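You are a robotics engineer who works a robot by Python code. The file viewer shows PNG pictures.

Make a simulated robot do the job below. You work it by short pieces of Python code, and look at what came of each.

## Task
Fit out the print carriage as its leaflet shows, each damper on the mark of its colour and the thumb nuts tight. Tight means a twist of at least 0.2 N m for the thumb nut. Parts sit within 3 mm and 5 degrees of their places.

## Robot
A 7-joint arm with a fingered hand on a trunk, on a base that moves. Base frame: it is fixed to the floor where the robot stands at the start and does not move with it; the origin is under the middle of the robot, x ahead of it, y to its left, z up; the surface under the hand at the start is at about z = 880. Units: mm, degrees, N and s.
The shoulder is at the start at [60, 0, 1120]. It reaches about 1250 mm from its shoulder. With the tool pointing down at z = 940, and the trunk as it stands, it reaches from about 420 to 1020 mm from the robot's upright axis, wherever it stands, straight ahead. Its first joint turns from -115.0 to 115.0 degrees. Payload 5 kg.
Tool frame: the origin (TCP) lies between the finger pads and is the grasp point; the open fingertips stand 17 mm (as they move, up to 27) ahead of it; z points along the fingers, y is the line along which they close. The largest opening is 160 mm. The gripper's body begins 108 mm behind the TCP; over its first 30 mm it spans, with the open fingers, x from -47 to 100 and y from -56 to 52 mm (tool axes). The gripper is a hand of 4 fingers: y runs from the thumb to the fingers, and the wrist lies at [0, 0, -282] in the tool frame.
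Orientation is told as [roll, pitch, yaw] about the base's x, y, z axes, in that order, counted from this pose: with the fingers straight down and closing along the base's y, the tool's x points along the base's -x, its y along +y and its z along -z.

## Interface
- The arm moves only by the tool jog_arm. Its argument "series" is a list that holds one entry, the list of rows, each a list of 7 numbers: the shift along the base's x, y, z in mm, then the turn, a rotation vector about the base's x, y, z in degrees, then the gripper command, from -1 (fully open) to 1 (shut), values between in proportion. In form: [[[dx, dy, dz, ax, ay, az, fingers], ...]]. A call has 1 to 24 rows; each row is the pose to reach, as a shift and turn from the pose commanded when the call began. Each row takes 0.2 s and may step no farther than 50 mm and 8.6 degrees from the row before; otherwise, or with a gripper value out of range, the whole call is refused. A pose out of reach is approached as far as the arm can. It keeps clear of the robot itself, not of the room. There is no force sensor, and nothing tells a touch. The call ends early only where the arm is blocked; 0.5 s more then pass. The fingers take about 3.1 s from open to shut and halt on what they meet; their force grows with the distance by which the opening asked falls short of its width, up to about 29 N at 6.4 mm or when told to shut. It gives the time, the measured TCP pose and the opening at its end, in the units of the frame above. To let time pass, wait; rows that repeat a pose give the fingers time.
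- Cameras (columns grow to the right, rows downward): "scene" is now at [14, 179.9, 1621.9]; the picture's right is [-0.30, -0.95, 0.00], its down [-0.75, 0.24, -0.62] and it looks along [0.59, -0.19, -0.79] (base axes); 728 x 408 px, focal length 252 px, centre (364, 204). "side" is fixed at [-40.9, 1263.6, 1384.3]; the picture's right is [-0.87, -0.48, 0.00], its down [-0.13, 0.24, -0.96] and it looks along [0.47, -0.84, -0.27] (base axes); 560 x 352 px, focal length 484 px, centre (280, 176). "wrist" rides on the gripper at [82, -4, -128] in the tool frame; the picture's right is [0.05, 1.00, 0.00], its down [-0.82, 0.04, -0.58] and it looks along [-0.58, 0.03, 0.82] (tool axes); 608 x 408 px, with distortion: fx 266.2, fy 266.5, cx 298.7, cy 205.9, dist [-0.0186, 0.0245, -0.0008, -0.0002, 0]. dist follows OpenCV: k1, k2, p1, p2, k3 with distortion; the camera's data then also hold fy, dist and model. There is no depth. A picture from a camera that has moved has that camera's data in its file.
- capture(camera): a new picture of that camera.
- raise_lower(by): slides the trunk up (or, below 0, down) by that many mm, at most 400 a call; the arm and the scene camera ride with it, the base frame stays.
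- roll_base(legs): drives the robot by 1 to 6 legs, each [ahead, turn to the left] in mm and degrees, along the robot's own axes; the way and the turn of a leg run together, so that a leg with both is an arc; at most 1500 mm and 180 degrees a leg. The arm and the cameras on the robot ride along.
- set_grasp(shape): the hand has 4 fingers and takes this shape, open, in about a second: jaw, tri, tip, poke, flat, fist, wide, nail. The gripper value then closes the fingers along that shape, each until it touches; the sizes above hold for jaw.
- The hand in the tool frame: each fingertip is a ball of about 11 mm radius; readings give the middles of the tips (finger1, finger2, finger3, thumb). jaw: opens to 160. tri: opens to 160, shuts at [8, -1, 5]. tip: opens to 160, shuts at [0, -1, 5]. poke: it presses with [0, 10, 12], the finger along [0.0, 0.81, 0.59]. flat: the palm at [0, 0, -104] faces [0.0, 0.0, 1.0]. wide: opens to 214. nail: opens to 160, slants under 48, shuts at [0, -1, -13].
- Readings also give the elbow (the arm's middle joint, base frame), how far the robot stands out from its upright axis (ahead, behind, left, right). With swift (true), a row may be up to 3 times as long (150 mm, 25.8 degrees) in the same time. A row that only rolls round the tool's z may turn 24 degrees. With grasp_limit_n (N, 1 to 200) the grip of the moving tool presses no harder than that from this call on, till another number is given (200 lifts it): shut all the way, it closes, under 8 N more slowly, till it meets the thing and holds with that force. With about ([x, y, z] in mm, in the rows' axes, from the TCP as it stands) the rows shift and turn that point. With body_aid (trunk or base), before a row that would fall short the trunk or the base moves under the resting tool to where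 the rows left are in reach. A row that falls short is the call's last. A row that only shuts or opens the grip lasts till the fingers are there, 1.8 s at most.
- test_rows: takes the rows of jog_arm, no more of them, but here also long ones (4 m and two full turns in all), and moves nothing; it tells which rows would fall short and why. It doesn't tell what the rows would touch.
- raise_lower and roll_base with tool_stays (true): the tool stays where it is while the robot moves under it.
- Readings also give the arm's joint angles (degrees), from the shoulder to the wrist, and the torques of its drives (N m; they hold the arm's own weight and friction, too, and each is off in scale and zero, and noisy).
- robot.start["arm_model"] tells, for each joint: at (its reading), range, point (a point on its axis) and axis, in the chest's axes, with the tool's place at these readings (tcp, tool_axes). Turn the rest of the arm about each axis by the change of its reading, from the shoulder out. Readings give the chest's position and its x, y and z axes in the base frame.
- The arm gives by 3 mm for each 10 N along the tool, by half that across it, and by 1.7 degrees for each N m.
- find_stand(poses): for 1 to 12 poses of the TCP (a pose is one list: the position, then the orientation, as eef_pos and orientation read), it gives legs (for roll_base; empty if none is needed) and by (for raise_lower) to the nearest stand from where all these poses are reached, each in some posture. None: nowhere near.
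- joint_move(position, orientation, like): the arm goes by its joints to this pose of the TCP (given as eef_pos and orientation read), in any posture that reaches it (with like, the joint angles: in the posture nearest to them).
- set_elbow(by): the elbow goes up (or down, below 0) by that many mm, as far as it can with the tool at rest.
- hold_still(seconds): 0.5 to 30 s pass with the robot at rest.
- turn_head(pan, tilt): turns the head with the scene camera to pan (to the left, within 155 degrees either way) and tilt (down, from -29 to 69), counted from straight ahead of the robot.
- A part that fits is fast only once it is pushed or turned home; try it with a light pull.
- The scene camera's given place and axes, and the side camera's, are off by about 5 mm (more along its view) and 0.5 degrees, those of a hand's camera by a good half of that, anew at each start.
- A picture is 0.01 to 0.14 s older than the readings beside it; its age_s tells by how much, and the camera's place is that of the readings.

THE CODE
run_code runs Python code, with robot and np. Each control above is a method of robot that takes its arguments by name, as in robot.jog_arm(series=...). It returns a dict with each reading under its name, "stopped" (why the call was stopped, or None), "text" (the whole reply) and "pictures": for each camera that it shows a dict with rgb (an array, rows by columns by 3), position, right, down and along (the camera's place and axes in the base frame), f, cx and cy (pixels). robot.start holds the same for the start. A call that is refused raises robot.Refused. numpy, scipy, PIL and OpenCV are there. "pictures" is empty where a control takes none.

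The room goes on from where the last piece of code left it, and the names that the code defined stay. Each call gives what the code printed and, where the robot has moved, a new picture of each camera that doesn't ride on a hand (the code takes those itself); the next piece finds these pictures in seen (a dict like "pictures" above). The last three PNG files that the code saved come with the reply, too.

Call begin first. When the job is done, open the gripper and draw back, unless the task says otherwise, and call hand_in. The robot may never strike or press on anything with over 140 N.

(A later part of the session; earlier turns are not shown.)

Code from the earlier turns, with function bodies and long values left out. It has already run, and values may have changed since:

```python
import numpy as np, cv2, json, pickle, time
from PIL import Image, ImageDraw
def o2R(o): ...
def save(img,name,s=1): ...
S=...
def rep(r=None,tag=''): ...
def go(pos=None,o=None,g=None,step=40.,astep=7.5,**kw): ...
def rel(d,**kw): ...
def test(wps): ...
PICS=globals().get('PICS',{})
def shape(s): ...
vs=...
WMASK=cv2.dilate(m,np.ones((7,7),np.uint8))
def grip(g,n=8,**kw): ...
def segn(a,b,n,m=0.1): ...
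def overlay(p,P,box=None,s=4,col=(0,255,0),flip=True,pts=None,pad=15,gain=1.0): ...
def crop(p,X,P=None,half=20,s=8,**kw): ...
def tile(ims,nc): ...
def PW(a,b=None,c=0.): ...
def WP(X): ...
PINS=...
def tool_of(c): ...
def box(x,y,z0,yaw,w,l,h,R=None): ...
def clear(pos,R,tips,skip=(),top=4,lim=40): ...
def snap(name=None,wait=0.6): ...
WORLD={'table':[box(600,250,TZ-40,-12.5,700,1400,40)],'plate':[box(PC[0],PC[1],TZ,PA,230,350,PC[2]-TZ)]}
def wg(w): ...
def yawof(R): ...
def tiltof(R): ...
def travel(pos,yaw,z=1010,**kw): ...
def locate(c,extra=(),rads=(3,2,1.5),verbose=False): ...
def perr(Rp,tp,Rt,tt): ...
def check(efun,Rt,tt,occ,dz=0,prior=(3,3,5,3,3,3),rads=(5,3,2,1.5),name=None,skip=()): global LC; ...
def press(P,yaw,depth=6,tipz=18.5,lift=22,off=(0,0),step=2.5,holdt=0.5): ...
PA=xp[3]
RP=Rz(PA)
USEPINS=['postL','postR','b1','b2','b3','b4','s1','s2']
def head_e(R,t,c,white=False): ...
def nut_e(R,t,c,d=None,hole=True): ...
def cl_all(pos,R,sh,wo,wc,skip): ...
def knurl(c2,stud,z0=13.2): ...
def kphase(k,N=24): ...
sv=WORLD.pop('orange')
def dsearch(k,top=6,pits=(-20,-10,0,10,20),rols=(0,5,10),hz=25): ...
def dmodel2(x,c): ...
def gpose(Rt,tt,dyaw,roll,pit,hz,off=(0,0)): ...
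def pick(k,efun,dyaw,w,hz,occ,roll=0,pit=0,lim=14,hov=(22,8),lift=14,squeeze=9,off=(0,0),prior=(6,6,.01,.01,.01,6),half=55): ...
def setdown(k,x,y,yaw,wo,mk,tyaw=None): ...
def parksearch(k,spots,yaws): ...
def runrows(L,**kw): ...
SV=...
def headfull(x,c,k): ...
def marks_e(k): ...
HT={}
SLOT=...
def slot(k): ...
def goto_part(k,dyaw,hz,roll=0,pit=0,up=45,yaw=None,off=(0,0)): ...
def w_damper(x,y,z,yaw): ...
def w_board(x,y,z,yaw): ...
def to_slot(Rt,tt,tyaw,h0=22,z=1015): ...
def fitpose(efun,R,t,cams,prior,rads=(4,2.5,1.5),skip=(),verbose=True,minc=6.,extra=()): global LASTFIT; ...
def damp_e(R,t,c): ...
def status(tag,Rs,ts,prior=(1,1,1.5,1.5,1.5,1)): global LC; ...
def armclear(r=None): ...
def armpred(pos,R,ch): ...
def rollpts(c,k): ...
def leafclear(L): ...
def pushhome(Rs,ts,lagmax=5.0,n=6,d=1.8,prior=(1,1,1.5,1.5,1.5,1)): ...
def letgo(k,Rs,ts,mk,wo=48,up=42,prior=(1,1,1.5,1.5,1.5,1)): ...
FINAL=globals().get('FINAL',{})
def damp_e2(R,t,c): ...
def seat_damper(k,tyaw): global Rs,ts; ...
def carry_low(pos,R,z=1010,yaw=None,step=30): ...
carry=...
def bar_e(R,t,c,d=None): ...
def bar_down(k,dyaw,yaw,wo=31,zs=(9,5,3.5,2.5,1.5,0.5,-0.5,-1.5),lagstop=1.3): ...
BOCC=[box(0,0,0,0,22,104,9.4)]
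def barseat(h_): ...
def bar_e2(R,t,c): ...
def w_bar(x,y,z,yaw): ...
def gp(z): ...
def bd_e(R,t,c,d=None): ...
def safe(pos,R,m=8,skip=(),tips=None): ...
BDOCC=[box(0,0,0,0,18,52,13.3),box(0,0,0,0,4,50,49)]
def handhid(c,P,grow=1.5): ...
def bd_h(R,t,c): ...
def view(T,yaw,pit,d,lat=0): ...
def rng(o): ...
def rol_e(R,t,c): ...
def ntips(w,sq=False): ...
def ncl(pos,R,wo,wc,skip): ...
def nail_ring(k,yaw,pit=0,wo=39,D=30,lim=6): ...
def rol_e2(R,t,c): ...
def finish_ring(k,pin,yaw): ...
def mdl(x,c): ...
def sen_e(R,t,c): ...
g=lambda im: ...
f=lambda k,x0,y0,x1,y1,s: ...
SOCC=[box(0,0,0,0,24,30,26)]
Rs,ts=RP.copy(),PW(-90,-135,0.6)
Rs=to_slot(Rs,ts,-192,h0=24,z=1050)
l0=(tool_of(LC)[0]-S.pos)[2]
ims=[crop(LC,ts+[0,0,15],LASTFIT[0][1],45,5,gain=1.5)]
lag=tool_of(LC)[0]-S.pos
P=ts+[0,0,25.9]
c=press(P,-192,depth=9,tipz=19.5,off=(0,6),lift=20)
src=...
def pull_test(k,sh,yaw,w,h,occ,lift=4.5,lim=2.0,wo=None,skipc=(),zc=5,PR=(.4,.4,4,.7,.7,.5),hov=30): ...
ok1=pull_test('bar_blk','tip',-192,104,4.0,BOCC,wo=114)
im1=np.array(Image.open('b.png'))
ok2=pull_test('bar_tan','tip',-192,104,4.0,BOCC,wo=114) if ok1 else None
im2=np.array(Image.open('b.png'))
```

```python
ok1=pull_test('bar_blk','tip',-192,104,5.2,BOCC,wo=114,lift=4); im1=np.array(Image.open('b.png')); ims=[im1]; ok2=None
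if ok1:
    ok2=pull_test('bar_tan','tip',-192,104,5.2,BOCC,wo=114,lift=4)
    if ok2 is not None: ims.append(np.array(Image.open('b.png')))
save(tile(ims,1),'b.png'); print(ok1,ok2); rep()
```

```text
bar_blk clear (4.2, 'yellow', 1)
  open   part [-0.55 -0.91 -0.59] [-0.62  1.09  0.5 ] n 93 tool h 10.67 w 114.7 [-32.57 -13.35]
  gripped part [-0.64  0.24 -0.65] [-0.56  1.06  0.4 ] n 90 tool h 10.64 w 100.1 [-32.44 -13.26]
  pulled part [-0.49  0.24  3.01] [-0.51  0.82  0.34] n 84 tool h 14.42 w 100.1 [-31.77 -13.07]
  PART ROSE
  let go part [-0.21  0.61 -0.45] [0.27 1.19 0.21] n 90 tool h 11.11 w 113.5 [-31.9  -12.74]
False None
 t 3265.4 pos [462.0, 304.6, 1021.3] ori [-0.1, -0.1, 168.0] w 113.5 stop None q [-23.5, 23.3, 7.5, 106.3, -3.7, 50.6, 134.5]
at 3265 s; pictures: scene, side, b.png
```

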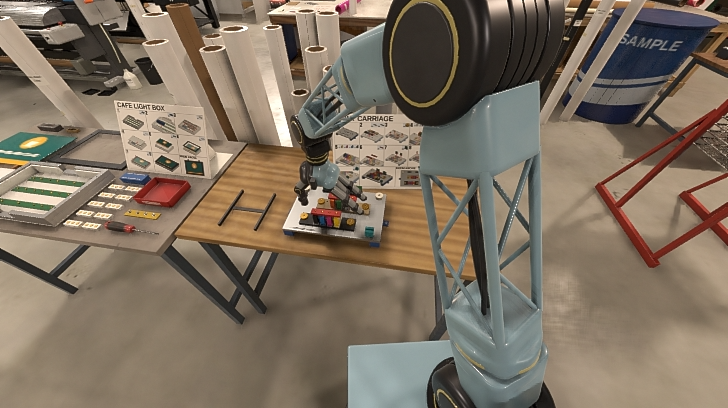

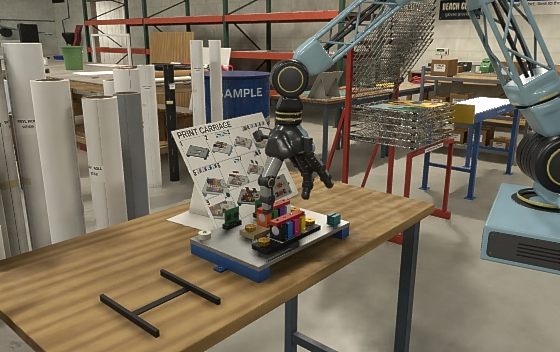

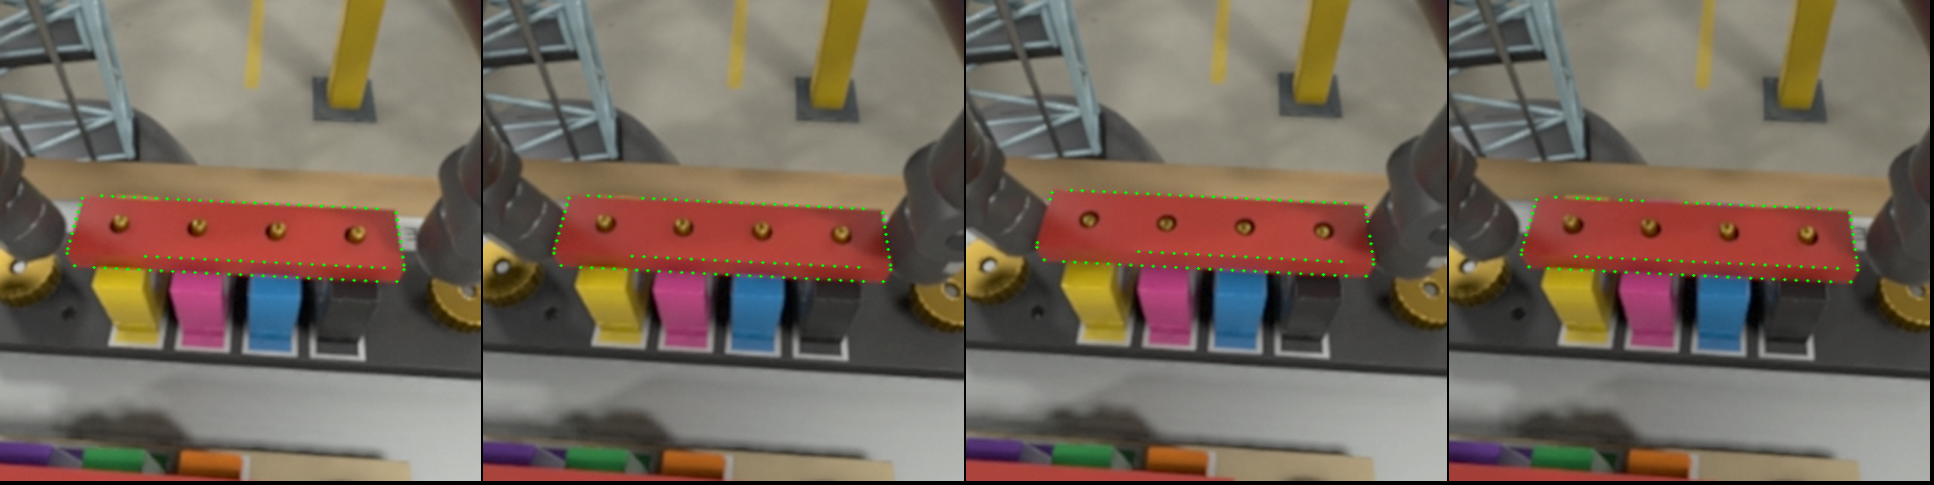

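```python
def firm(P,yaw,depths=(6,11,15,19),off=(0,12.5),tipz=19.5,lift=22):
    R=o2R([0,0,yaw]); pos=np.array(P,float)-R@[off[0],off[1],tipz]
    carry(pos+[0,0,lift],R,z=1040,yaw=yaw)
    for i in range(2):
        c2=locate(snap(wait=0.5)); e=tool_of(c2)[0]-(pos+[0,0,lift if i==0 else 5]); go(S.pos-e*[0.9,0.9,1]+[0,0,5-lift if i==0 else 0],step=6)
    c=snap(); tq0=c['tq']; z0=S.pos[2]; rad=np.hypot(*(pos[:2]-np.array(S.last['chest position'][:2])))-60
    for d in depths:
        go([S.pos[0],S.pos[1],z0-5-d],step=2.5); c=snap(); p=tool_of(locate(c))[0]
        print('  depth',d,'tool above contact %.1f'%(p[2]-pos[2]),'dxy',(p-pos)[:2],'F~%.0f N'%((c['tq']-tq0)[1]/rad*1000),S.last['fingertips'][:3])
    go([S.pos[0],S.pos[1],z0],step=4); rel([0,0,lift],step=8); return c
go([S.pos[0],S.pos[1],1045]); travel([470,290,1045],78,z=1045); shape('jaw'); grip(wg(5),10,grasp_limit_n=200); print(S.last['fingertips'])
_,Rq,tq=FINAL['bar_blk']; P=tq+[0,0,9.0]; R=o2R([0,0,78]); print(clear(P-R@[0,12.5,19.5],R,S.last['fingertips'],top=6))
c=firm(P,78); save(crop(c,P,None,120,3.5,gain=1.3),'a.png')
```

```text
[[30.1, 12.7, 5.6], [0.0, 13.1, 6.7], [-29.6, 11.6, 6.0], [0.5, -14.4, 3.5]]
[(1.4, 'bar_blk', 1), (1.6, 'black', 2), (1.9, 'yellow', 0), (3.5, 'blue', 1), (3.8, 'pink', 1), (32.4, 'orange', 3)]
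  depth 6 tool above contact -1.5 dxy [0.5  1.13] F~9 N [[29.4, 12.6, 5.5], [0.0, 13.1, 6.7], [-30.3, 10.9, 5.4]]
  depth 11 tool above contact -1.3 dxy [0.82 0.94] F~17 N [[29.7, 12.6, 5.7], [0.0, 13.1, 6.7], [-30.2, 10.3, 5.3]]
  depth 15 tool above contact -1.3 dxy [0.95 0.87] F~22 N [[29.7, 12.6, 5.7], [0.0, 13.1, 6.7], [-30.2, 10.3, 5.3]]
  depth 19 tool above contact -1.0 dxy [1.44 0.77] F~29 N [[29.7, 12.6, 5.7], [0.0, 14.4, 7.1], [-29.7, 11.9, 5.0]]
at 3294 s; pictures: scene, side, a.png
```

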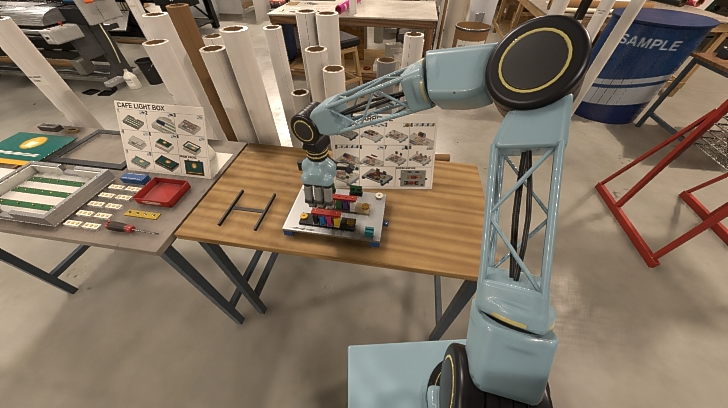

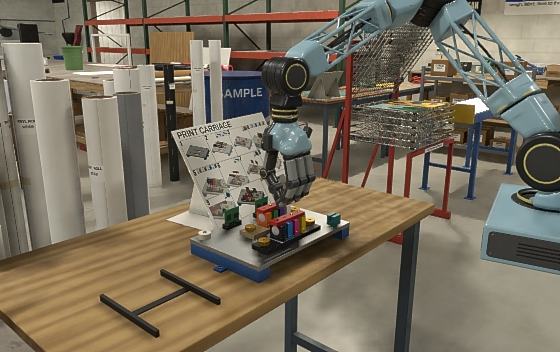

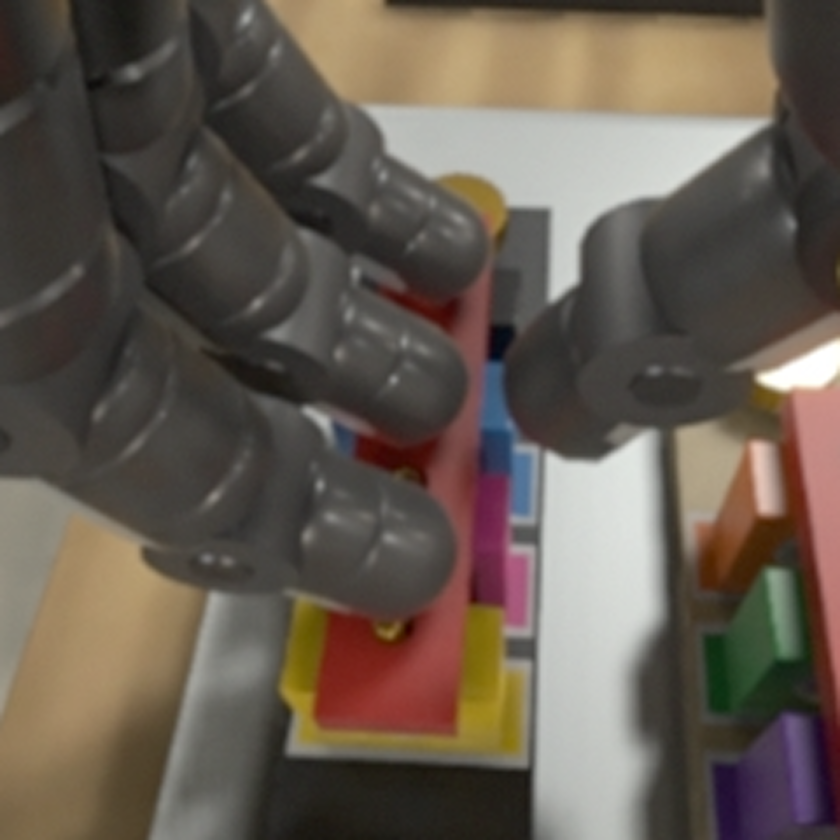

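```python
go([S.pos[0],S.pos[1],1045]); travel([460,300,1045],-12,z=1045)
ok1=pull_test('bar_blk','tip',-12,104,5.2,BOCC,wo=114,lift=2.6); print(ok1); rep()
```

```text
bar_blk clear (4.6, 'black', 1)
  open   part [ 0.21  0.25 -0.34] [ 0.5   0.04 -0.7 ] n 88 tool h 10.25 w 114.7 [-30.77 -12.66]
  gripped part [ 0.69 -0.49 -0.83] [ 0.65 -0.35 -0.83] n 90 tool h 10.20 w 100.2 [-31.2  -12.56]
  pulled part [ 0.8  -0.38  1.27] [ 1.02 -0.35 -0.8 ] n 90 tool h 12.27 w 100.2 [-30.52 -12.92]
  PART ROSE
  let go part [ 0.34 -0.57 -0.35] [ 0.29  0.16 -0.66] n 91 tool h 10.71 w 114.3 [-31.07 -12.4 ]
False
 t 3318.3 pos [462.6, 306.3, 1021.3] ori [-0.2, -0.2, -12.1] w 114.3 stop None q [4.3, 29.6, 44.4, 106.1, -25.3, 54.6, -26.7]
at 3318 s; pictures: scene, side, b.png
```

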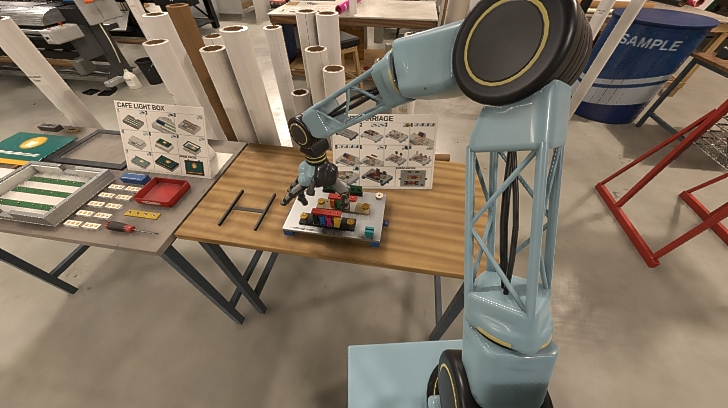

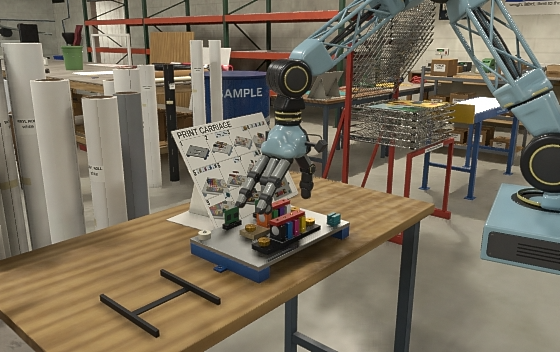

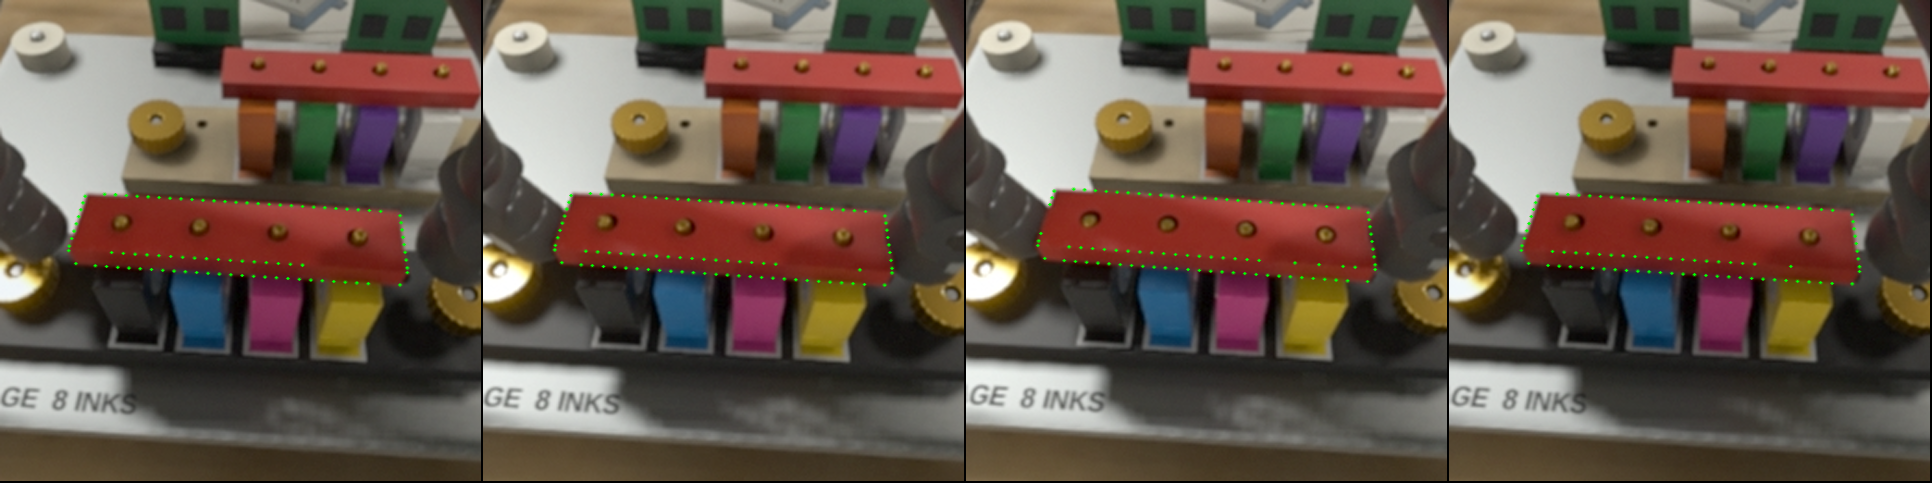

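```python
for k in ('bdL','bdR'): FINAL[k]=(bd_e,FINAL[k][1],FINAL[k][2]+[0,0,0.6])
go([S.pos[0],S.pos[1],1045]); ims=[]
okL=pull_test('bdL','tip',-12,50,35,BDOCC,wo=60,lift=2.8,skipc=('pin_b1','pin_b2')); 
if okL is not None: ims.append(np.array(Image.open('b.png')))
okR=pull_test('bdR','tip',-12,50,35,BDOCC,wo=60,lift=2.8,skipc=('pin_b3','pin_b4'))
if okR is not None: ims.append(np.array(Image.open('b.png')))
if ims: save(tile(ims,1),'b.png')
print(okL,okR); rep()
```

```text
bdL clear (12.5, 'rolL', 0)
  open   part [-0.62 -0.18  1.29] [0.06 0.53 0.28] n 60 tool h 40.61 w 59.9 [-41.21 -13.81]
  gripped part [-0.62 -0.13  0.7 ] [-0.11  0.97  0.23] n 47 tool h 40.69 w 48.5 [-41.35 -13.06]
  pulled part [-0.72 -0.15  0.82] [-0.15  1.05  0.11] n 49 tool h 42.90 w 48.3 [-41.96 -14.15]
  let go part [-0.71 -0.17  1.41] [0.04 0.57 0.07] n 58 tool h 43.25 w 59.6 [-41.24 -13.27]
bdR clear (14.6, 'bdL', 2)
  open   part [-0.33 -0.05  3.75] [ 0.11  0.08 -0.1 ] n 60 tool h 40.54 w 59.9 [-36.84 -13.13]
  gripped part [-0.56  0.09  0.44] [-0.02  0.75 -0.11] n 41 tool h 40.59 w 43.6 [-36.71 -12.51]
  pulled part [-0.67  0.04  0.33] [ 0.07  0.92 -0.13] n 43 tool h 42.52 w 43.9 [-37.34 -13.  ]
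  let go part [-0.72 -0.12  0.67] [-0.09  0.69 -0.23] n 59 tool h 42.62 w 59.1 [-37.15 -12.8 ]
True True
 t 3358.1 pos [600.4, 198.1, 1002.2] ori [-0.2, -0.1, -12.1] w 59.1 stop None q [11.4, 38.9, 41.0, 92.9, -28.9, 59.3, -39.7]
at 3358 s; pictures: scene, side, b.png
```

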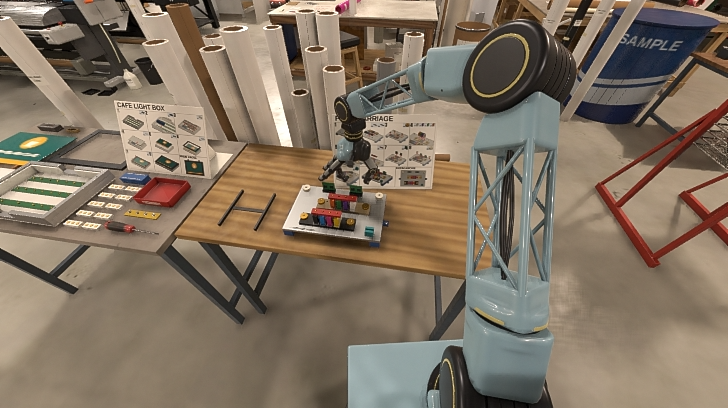

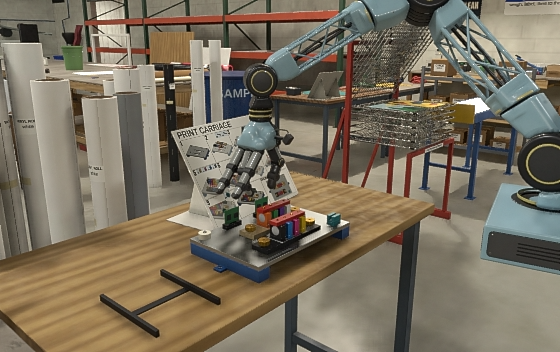

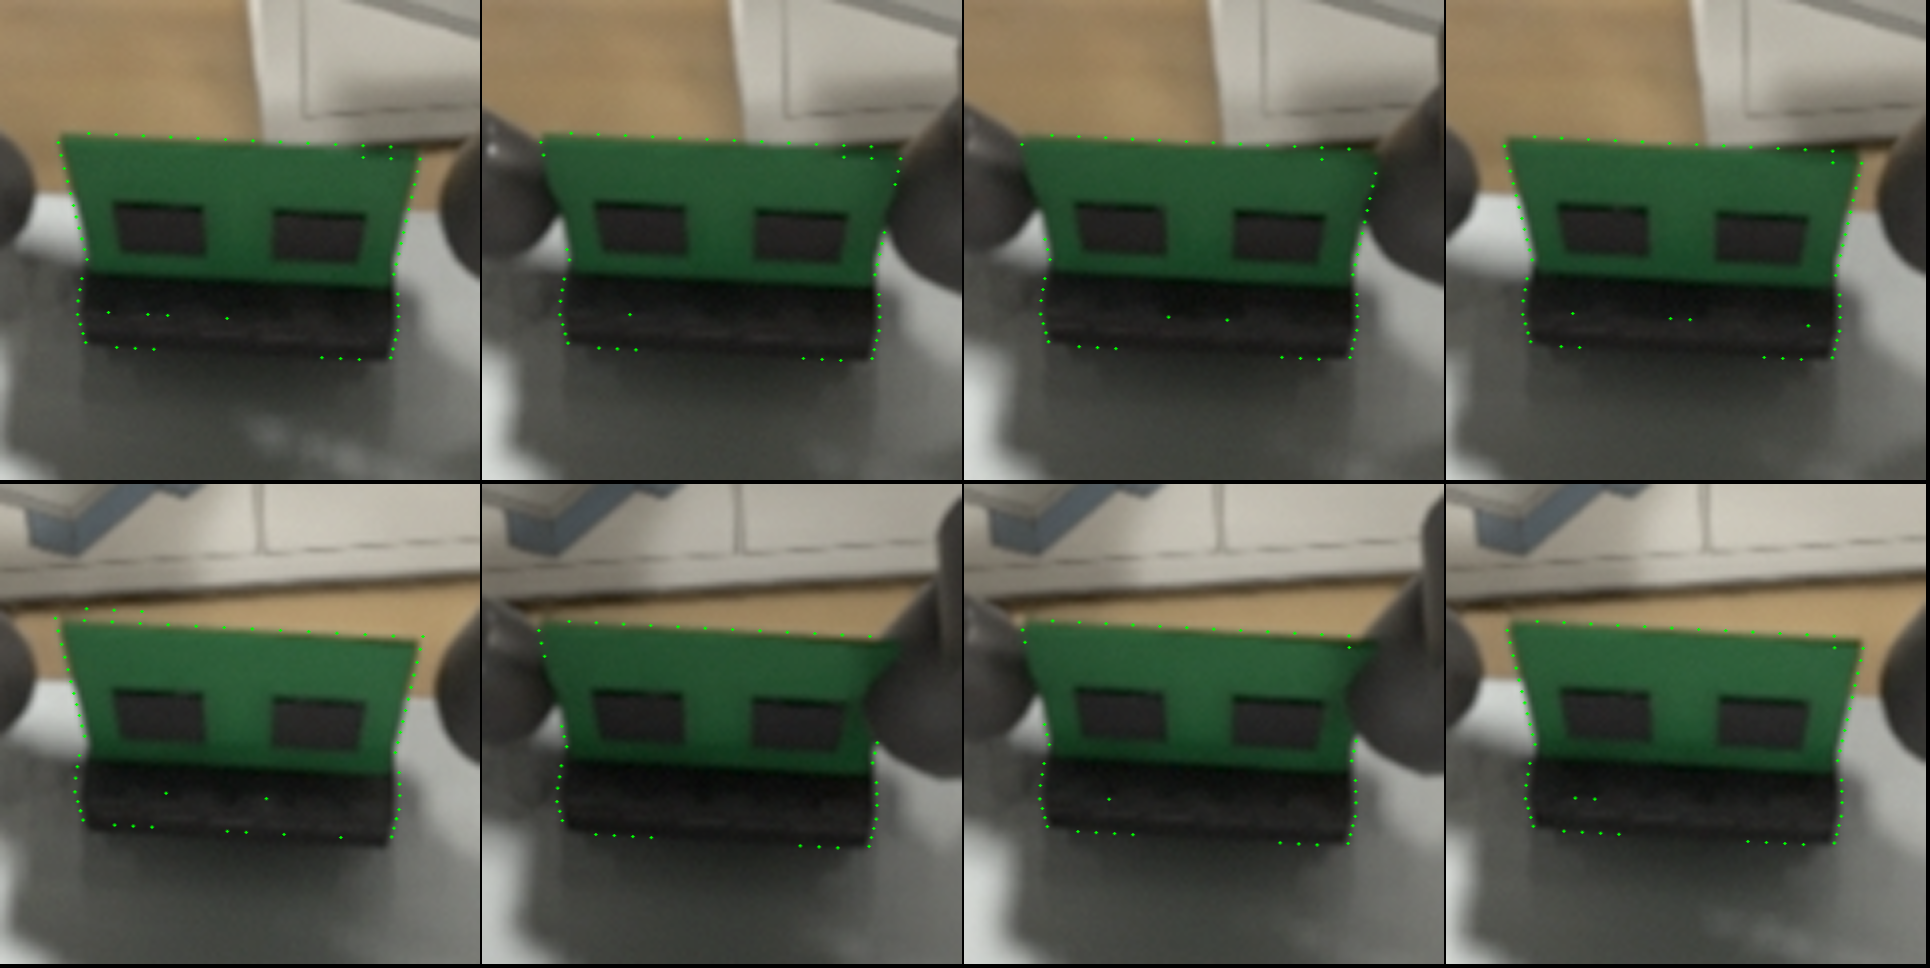

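```python
ef,Rq,tq=FINAL['bdR']; keep=FINAL['bdR']; FINAL['bdR']=(ef,Rq,tq+RP@[-0.5,0,0])
go([S.pos[0],S.pos[1],1045]); go([560,190,1050]); travel([560,190,1050],-192,z=1050)
_g0=grip
def grip(g,n=8,**kw):
    r=_g0(g,n,**kw); print('   tips',r['fingertips'][1],r['fingertips'][3],r['gripper_width']); return r
try: okR=pull_test('bdR','tip',-192,50,35,BDOCC,wo=60,lift=2.8,skipc=('pin_b3','pin_b4'))
finally: grip=_g0; FINAL['bdR']=keep
print(okR); rep()
```

```text
bdR clear (12.4, 'rolR', 2)
   tips [-0.2, 40.2, 6.3] [0.7, -41.8, 3.9] 59.2
  open   part [ 0.41 -0.25  0.4 ] [ 0.21 -0.92 -0.44] n 85 tool h 39.60 w 59.2 [-38.58 -13.92]
   tips [0.6, 34.5, 6.3] [0.0, -37.9, 3.8] 48.5
  gripped part [ 0.2  -0.33 -0.06] [ 0.17 -1.08 -0.38] n 73 tool h 39.51 w 48.5 [-38.33 -13.66]
  pulled part [ 0.25 -0.35  0.02] [-0.1  -1.07 -0.31] n 78 tool h 41.69 w 48.5 [-39.23 -14.95]
   tips [0.6, 39.8, 6.2] [0.1, -42.2, 4.1] 59.4
  let go part [ 0.45 -0.22  0.37] [ 0.23 -0.9  -0.42] n 80 tool h 42.18 w 59.4 [-38.37 -14.06]
True
 t 3383.5 pos [600.0, 198.8, 1003.0] ori [-0.1, -0.1, 168.0] w 59.7 stop None q [-13.9, 32.5, 3.7, 93.1, -2.2, 54.5, 120.1]
at 3384 s; pictures: scene, side, b.png
```

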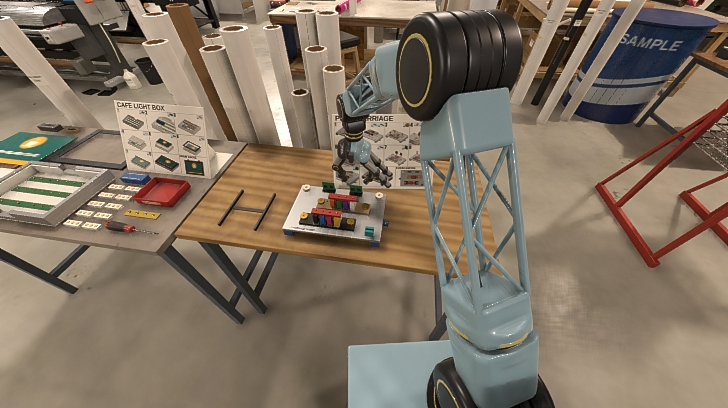

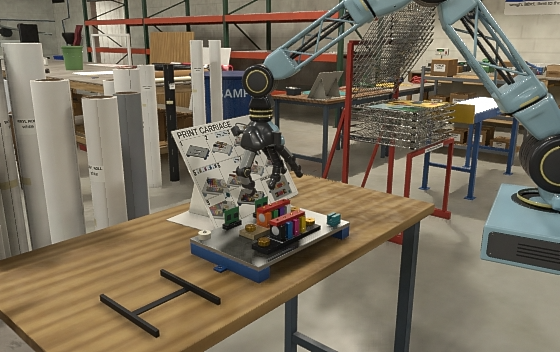

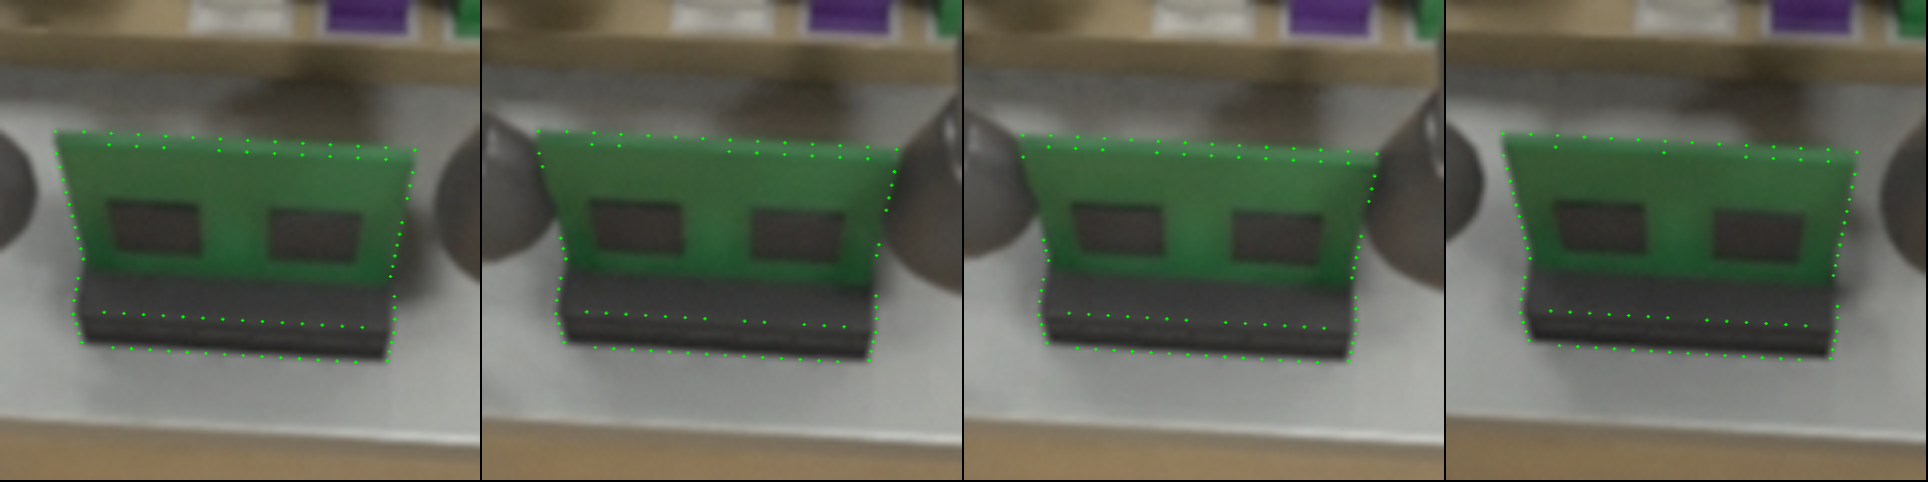

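```python
go([S.pos[0],S.pos[1],1050]); go([540,230,1055]); shape('wide'); CF=[]
for P,yaw in (([500,260,1045],-192),([500,330,1040],-125),([520,360,1040],-75),([470,330,1040],-12),([455,190,1040],-12),([490,200,1040],60)):
    R=o2R([0,0,yaw]); safe(P,R,m=15); travel(P,yaw,z=1050); c=snap(wait=0.7); c['mask']=WMASK; CF.append(locate(c))
nom={k:(damp_e2,)+slot(k) for k in SLOT}
for k in ('bar_tan','bar_blk','bdL','bdR','rolL','rolR','sensor'): nom[k]=FINAL[k]
for k,(ef,Rq,tq) in nom.items():
    pr=(1,1,2,1,1,.01) if k.startswith('rol') else (1,1,2,1,1,1)
    Rp,tp=fitpose(ef,Rq,tq,CF,pr,rads=(3,2,1.5),skip=[k],verbose=False); print('%-8s'%k,*perr(Rp,tp,Rq,tq),sum(len(l[1]) for l in LASTFIT))
for h_,(a_,b_) in (('tan',(17,-20)),('blk',(-65,20))):
    Rq,tq=HT[h_]; Rp,tp=fitpose(lambda R,t,c:head_e(R,t,c,False),Rq,tq,CF,(1,1,2,1,1,1),rads=(3,2,1.5),skip=[h_,h_+'_pins'],verbose=False); print(h_,'vs earlier',*perr(Rp,tp,Rq,tq),'vs nominal',WP(tp)-[a_,b_,0],round((yawof(Rp)-PA+90)%180-90,2))
for s in ('sTL','sTR','sKL','sKR'):
    T_=PW(*PINS[s][:2],13); R1,t1=fitpose(nut_e,np.eye(3),T_,CF,(.5,.5,3,.1,.1,.01),rads=(3,2,1.5),skip=['nut_'+s,'pin_'+s],verbose=False); print(s,WP(t1)-[*PINS[s][:2],0],WP(WORLD['nut_'+s][0]['t']))
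save(tile([overlay(c,np.array([[0,0,1e5]]),[110,20,500,350],1.6) for c in CF],3),'a.png')
lb=WORLD['leaflet'][0]; Pl=np.vstack([segn(a,b,25)[0] for a,b in (([0,-210,0],[0,210,0]),([0,210,0],[0,210,308]),([0,210,308],[0,-210,308]),([0,-210,308],[0,-210,0]))])@lb['R'].T+lb['t']
save(tile([overlay(CF[3],Pl,[0,0,608,408],1.5),overlay(CF[4],Pl,[0,0,608,408],1.5)],2),'b.png')
```

```text
orange   [0.32 0.17 0.83] [ 0.31 -0.59 -0.8 ] 153
green    [0.42 0.17 0.47] [ 0.28 -0.06  0.8 ] 147
purple   [0.71 0.45 0.68] [ 0.88 -0.65 -0.3 ] 158
white    [0.09 0.27 0.04] [ 0.51 -0.41  0.43] 130
black    [ 0.16 -0.33  0.28] [-0.55 -0.22  0.39] 142
blue     [0.29 0.34 0.48] [ 0.3  -0.46 -0.28] 153
pink     [0.33 0.3  0.33] [ 0.28 -0.49  0.01] 143
yellow   [0.07 0.07 0.17] [ 0.23 -0.73  0.3 ] 156
bar_tan  [ 0.01  0.48 -0.06] [ 0.12 -0.58  0.07] 440
bar_blk  [ 0.48 -0.63 -0.14] [ 0.1  -0.04 -0.88] 439
bdL      [-0.1  -0.32 -0.25] [-0.08 -0.05 -0.03] 313
bdR      [-0.28 -0.2  -0.23] [-0.03  0.23 -0.27] 290
rolL     [0.36 0.17 0.32] [-0.41  0.29 -0.  ] 157
rolR     [0.36 0.08 0.3 ] [ 0.79  0.29 -0.  ] 269
sensor   [-0.02  0.29  0.33] [ 0.47 -0.03 -0.21] 281
tan vs earlier [ 0.25 -0.3  -0.23] [ 0.12  0.48 -0.12] vs nominal [-0.33 -0.94 12.44] -0.08
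blk vs earlier [ 1.12 -0.48  2.15] [-0.02 -0.27  0.01] vs nominal [ 1.65 -0.72 15.05] -0.05
sTL [-0.07 -0.11 14.14] [17.  65.  12.8]
sTR [-0.26  0.02 13.92] [  17.  -105.    12.8]
sKL [-0.01 -0.1  14.02] [-65.  105.   12.8]
sKR [-0.06 -0.13 13.69] [-65.  -65.   12.8]
at 3408 s; pictures: scene, side, a.png, b.png
```

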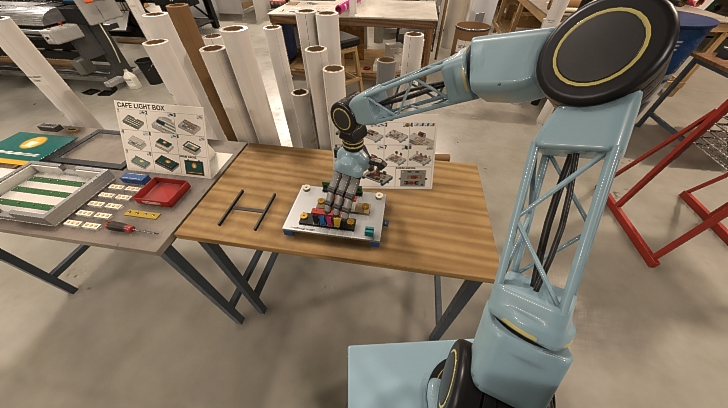

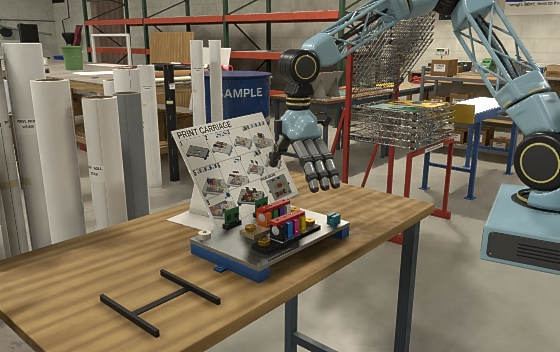

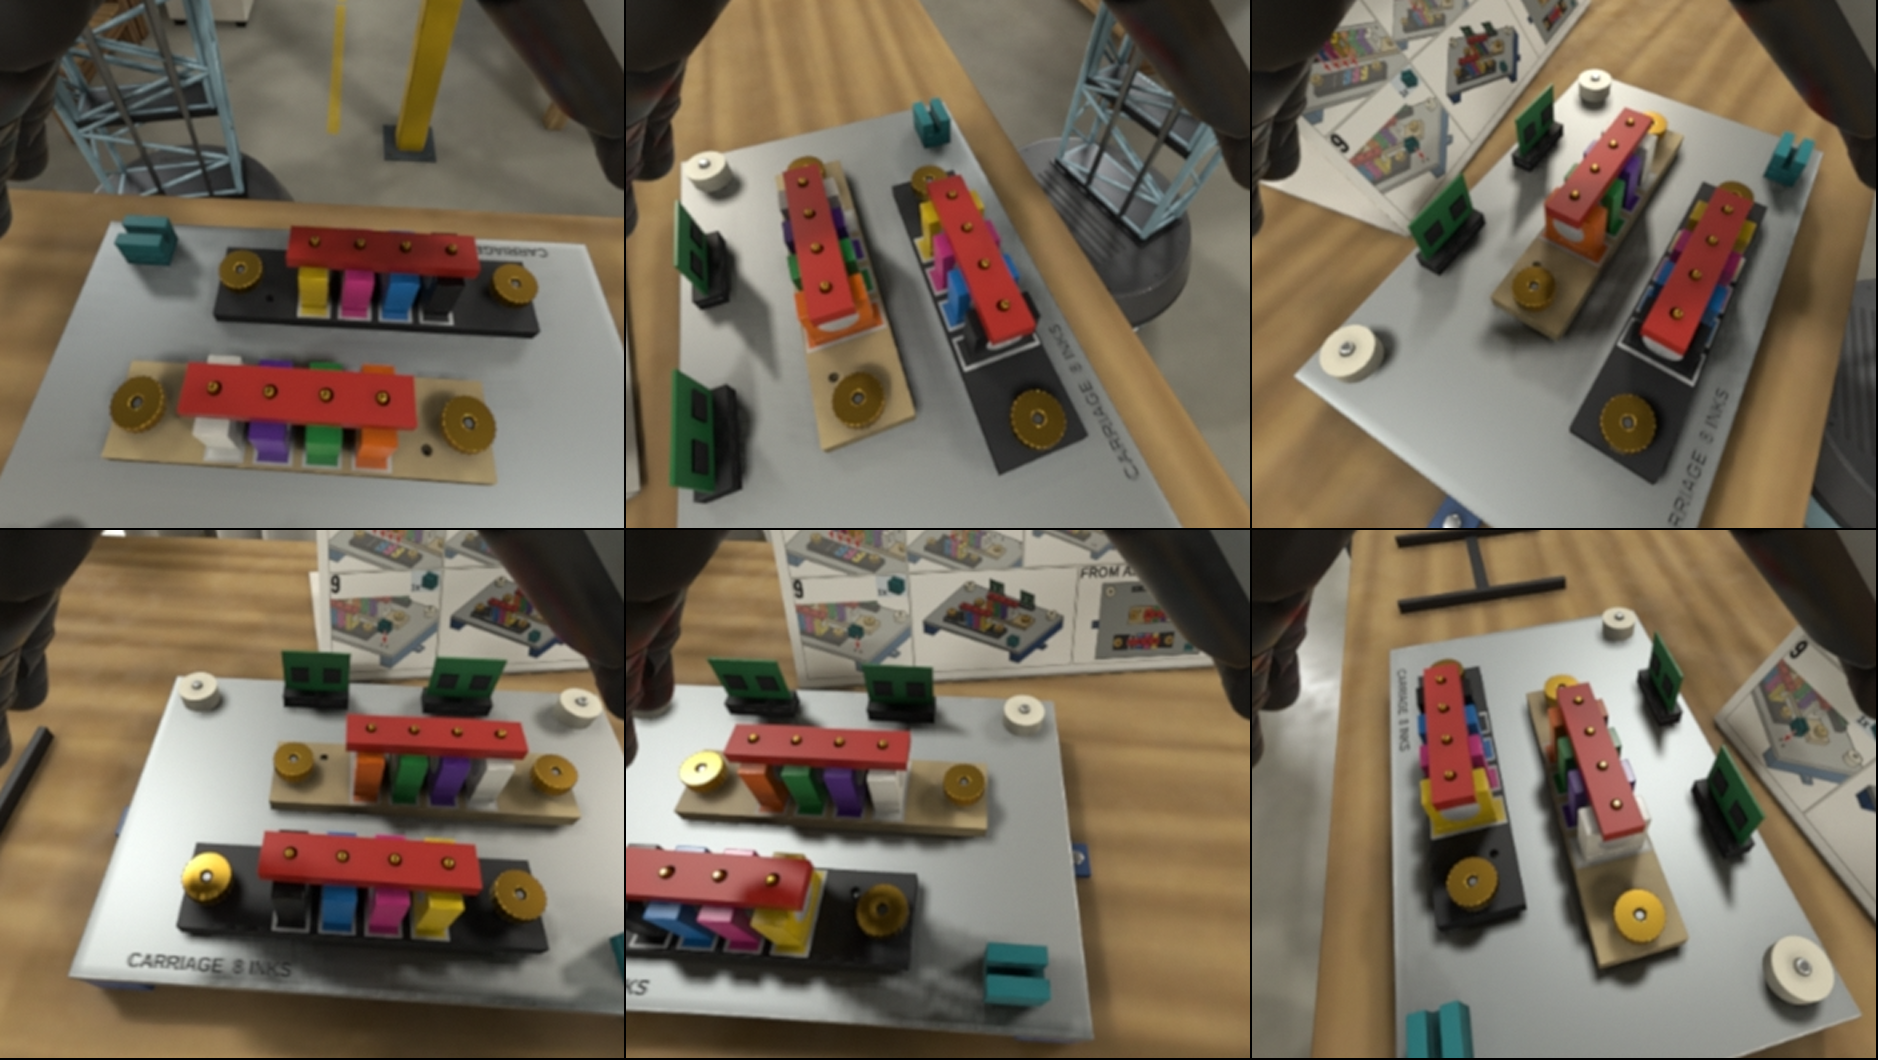

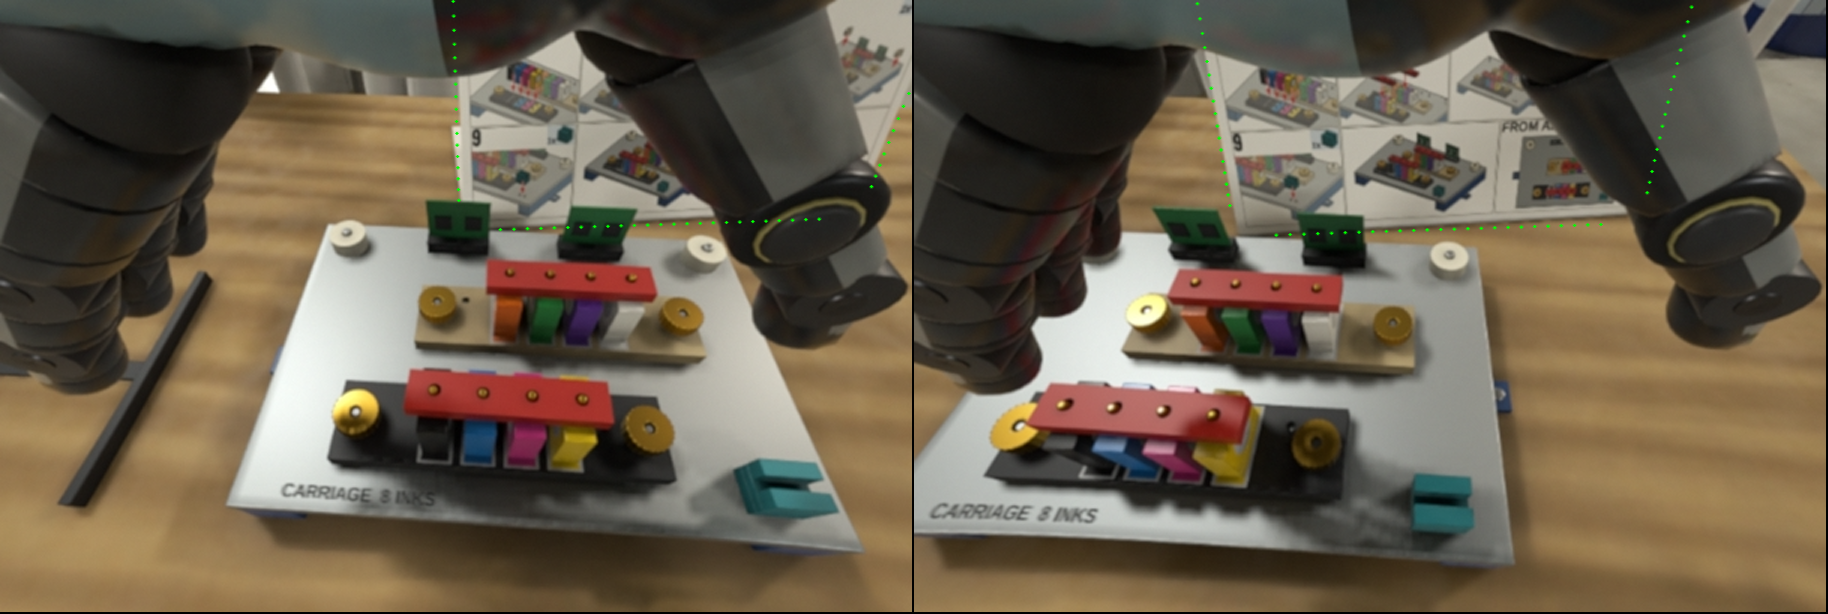

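```python
import inspect
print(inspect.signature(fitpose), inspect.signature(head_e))
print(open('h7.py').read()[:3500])
print(test([((490,200,1120),S.R),((400,50,1150),S.R)]))
print(type(vs), len(vs), type(sv), type(SV))
print(list(PICS.keys())[-14:])
```

```text
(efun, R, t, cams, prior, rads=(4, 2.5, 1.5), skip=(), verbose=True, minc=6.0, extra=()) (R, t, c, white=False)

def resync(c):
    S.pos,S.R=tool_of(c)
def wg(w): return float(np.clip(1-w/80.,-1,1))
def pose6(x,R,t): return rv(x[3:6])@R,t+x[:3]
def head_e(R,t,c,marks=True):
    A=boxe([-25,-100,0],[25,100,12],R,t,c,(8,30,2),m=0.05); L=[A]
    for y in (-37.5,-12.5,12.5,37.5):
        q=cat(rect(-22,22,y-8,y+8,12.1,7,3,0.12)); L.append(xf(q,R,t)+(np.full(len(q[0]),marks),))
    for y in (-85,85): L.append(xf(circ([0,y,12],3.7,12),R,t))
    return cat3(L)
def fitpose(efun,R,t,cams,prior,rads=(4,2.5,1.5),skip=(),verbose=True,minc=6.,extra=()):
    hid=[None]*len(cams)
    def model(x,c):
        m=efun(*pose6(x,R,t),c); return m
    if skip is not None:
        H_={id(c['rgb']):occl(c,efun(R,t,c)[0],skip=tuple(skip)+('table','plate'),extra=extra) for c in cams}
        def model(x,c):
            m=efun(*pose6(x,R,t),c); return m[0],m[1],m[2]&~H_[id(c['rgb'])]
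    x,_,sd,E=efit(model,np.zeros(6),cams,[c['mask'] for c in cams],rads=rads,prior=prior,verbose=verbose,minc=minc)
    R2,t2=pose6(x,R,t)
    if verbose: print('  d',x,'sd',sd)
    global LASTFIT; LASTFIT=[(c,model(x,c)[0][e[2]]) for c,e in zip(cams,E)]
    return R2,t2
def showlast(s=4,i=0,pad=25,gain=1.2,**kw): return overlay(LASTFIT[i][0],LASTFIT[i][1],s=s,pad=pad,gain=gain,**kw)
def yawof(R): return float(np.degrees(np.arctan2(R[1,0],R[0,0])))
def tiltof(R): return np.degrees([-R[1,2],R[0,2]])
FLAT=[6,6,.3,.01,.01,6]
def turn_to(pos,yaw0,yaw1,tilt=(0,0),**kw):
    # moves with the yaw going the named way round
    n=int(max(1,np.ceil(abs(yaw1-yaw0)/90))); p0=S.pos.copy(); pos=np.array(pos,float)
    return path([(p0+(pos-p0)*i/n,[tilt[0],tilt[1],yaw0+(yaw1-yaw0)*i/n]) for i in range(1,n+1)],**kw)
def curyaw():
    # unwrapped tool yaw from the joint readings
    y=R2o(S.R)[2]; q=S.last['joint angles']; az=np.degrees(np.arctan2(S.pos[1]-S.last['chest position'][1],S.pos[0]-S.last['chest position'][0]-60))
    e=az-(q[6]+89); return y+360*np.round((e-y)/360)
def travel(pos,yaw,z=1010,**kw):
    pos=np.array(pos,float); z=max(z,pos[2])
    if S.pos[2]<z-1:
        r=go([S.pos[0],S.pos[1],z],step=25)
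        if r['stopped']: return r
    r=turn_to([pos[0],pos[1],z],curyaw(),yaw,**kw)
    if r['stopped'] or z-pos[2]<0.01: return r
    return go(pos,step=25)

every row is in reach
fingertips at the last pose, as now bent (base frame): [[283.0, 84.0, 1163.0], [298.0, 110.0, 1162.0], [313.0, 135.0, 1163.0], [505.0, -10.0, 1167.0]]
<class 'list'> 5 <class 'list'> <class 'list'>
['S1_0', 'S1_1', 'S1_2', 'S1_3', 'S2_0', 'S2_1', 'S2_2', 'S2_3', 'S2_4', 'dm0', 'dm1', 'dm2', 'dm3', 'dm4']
at 3408 s; pictures: scene, side
```

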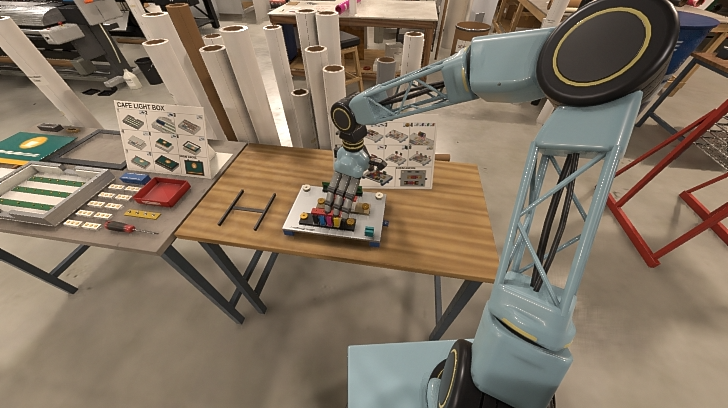

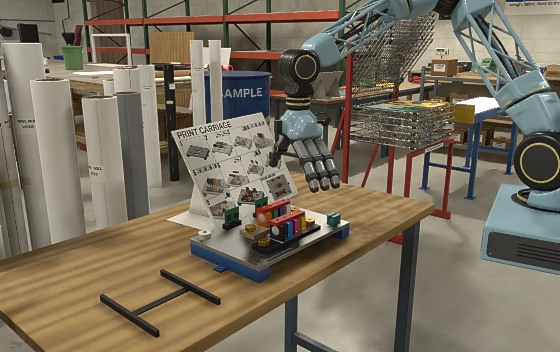

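```python
import inspect
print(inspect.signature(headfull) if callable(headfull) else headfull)
ims=[]
for k in ('tan','blk'):
    Rq,tq=HT[k]
    try:
        R_,t_=fitpose(lambda R,t,c: head_e(R,t,c,False),Rq,tq-np.array([0,0,12.]),CF,[3,3,3,2,2,3],skip=None,verbose=False)
        print(k,'d',t_-(tq-[0,0,12.]),'yaw',yawof(R_)-yawof(Rq),'tilt',tiltof(R_))
    except Exception as e:
        print(k,'err',e)
rows=[np.hstack([c['rgb'] for c in CF[:3]]),np.hstack([c['rgb'] for c in CF[3:]])]
Image.fromarray(np.vstack(rows)).save('a.png')
Image.open('leaf.png').save('b.png')
```

```text
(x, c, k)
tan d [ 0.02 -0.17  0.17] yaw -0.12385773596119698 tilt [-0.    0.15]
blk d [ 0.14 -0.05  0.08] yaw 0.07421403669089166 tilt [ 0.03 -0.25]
at 3408 s; pictures: a.png, b.png
```

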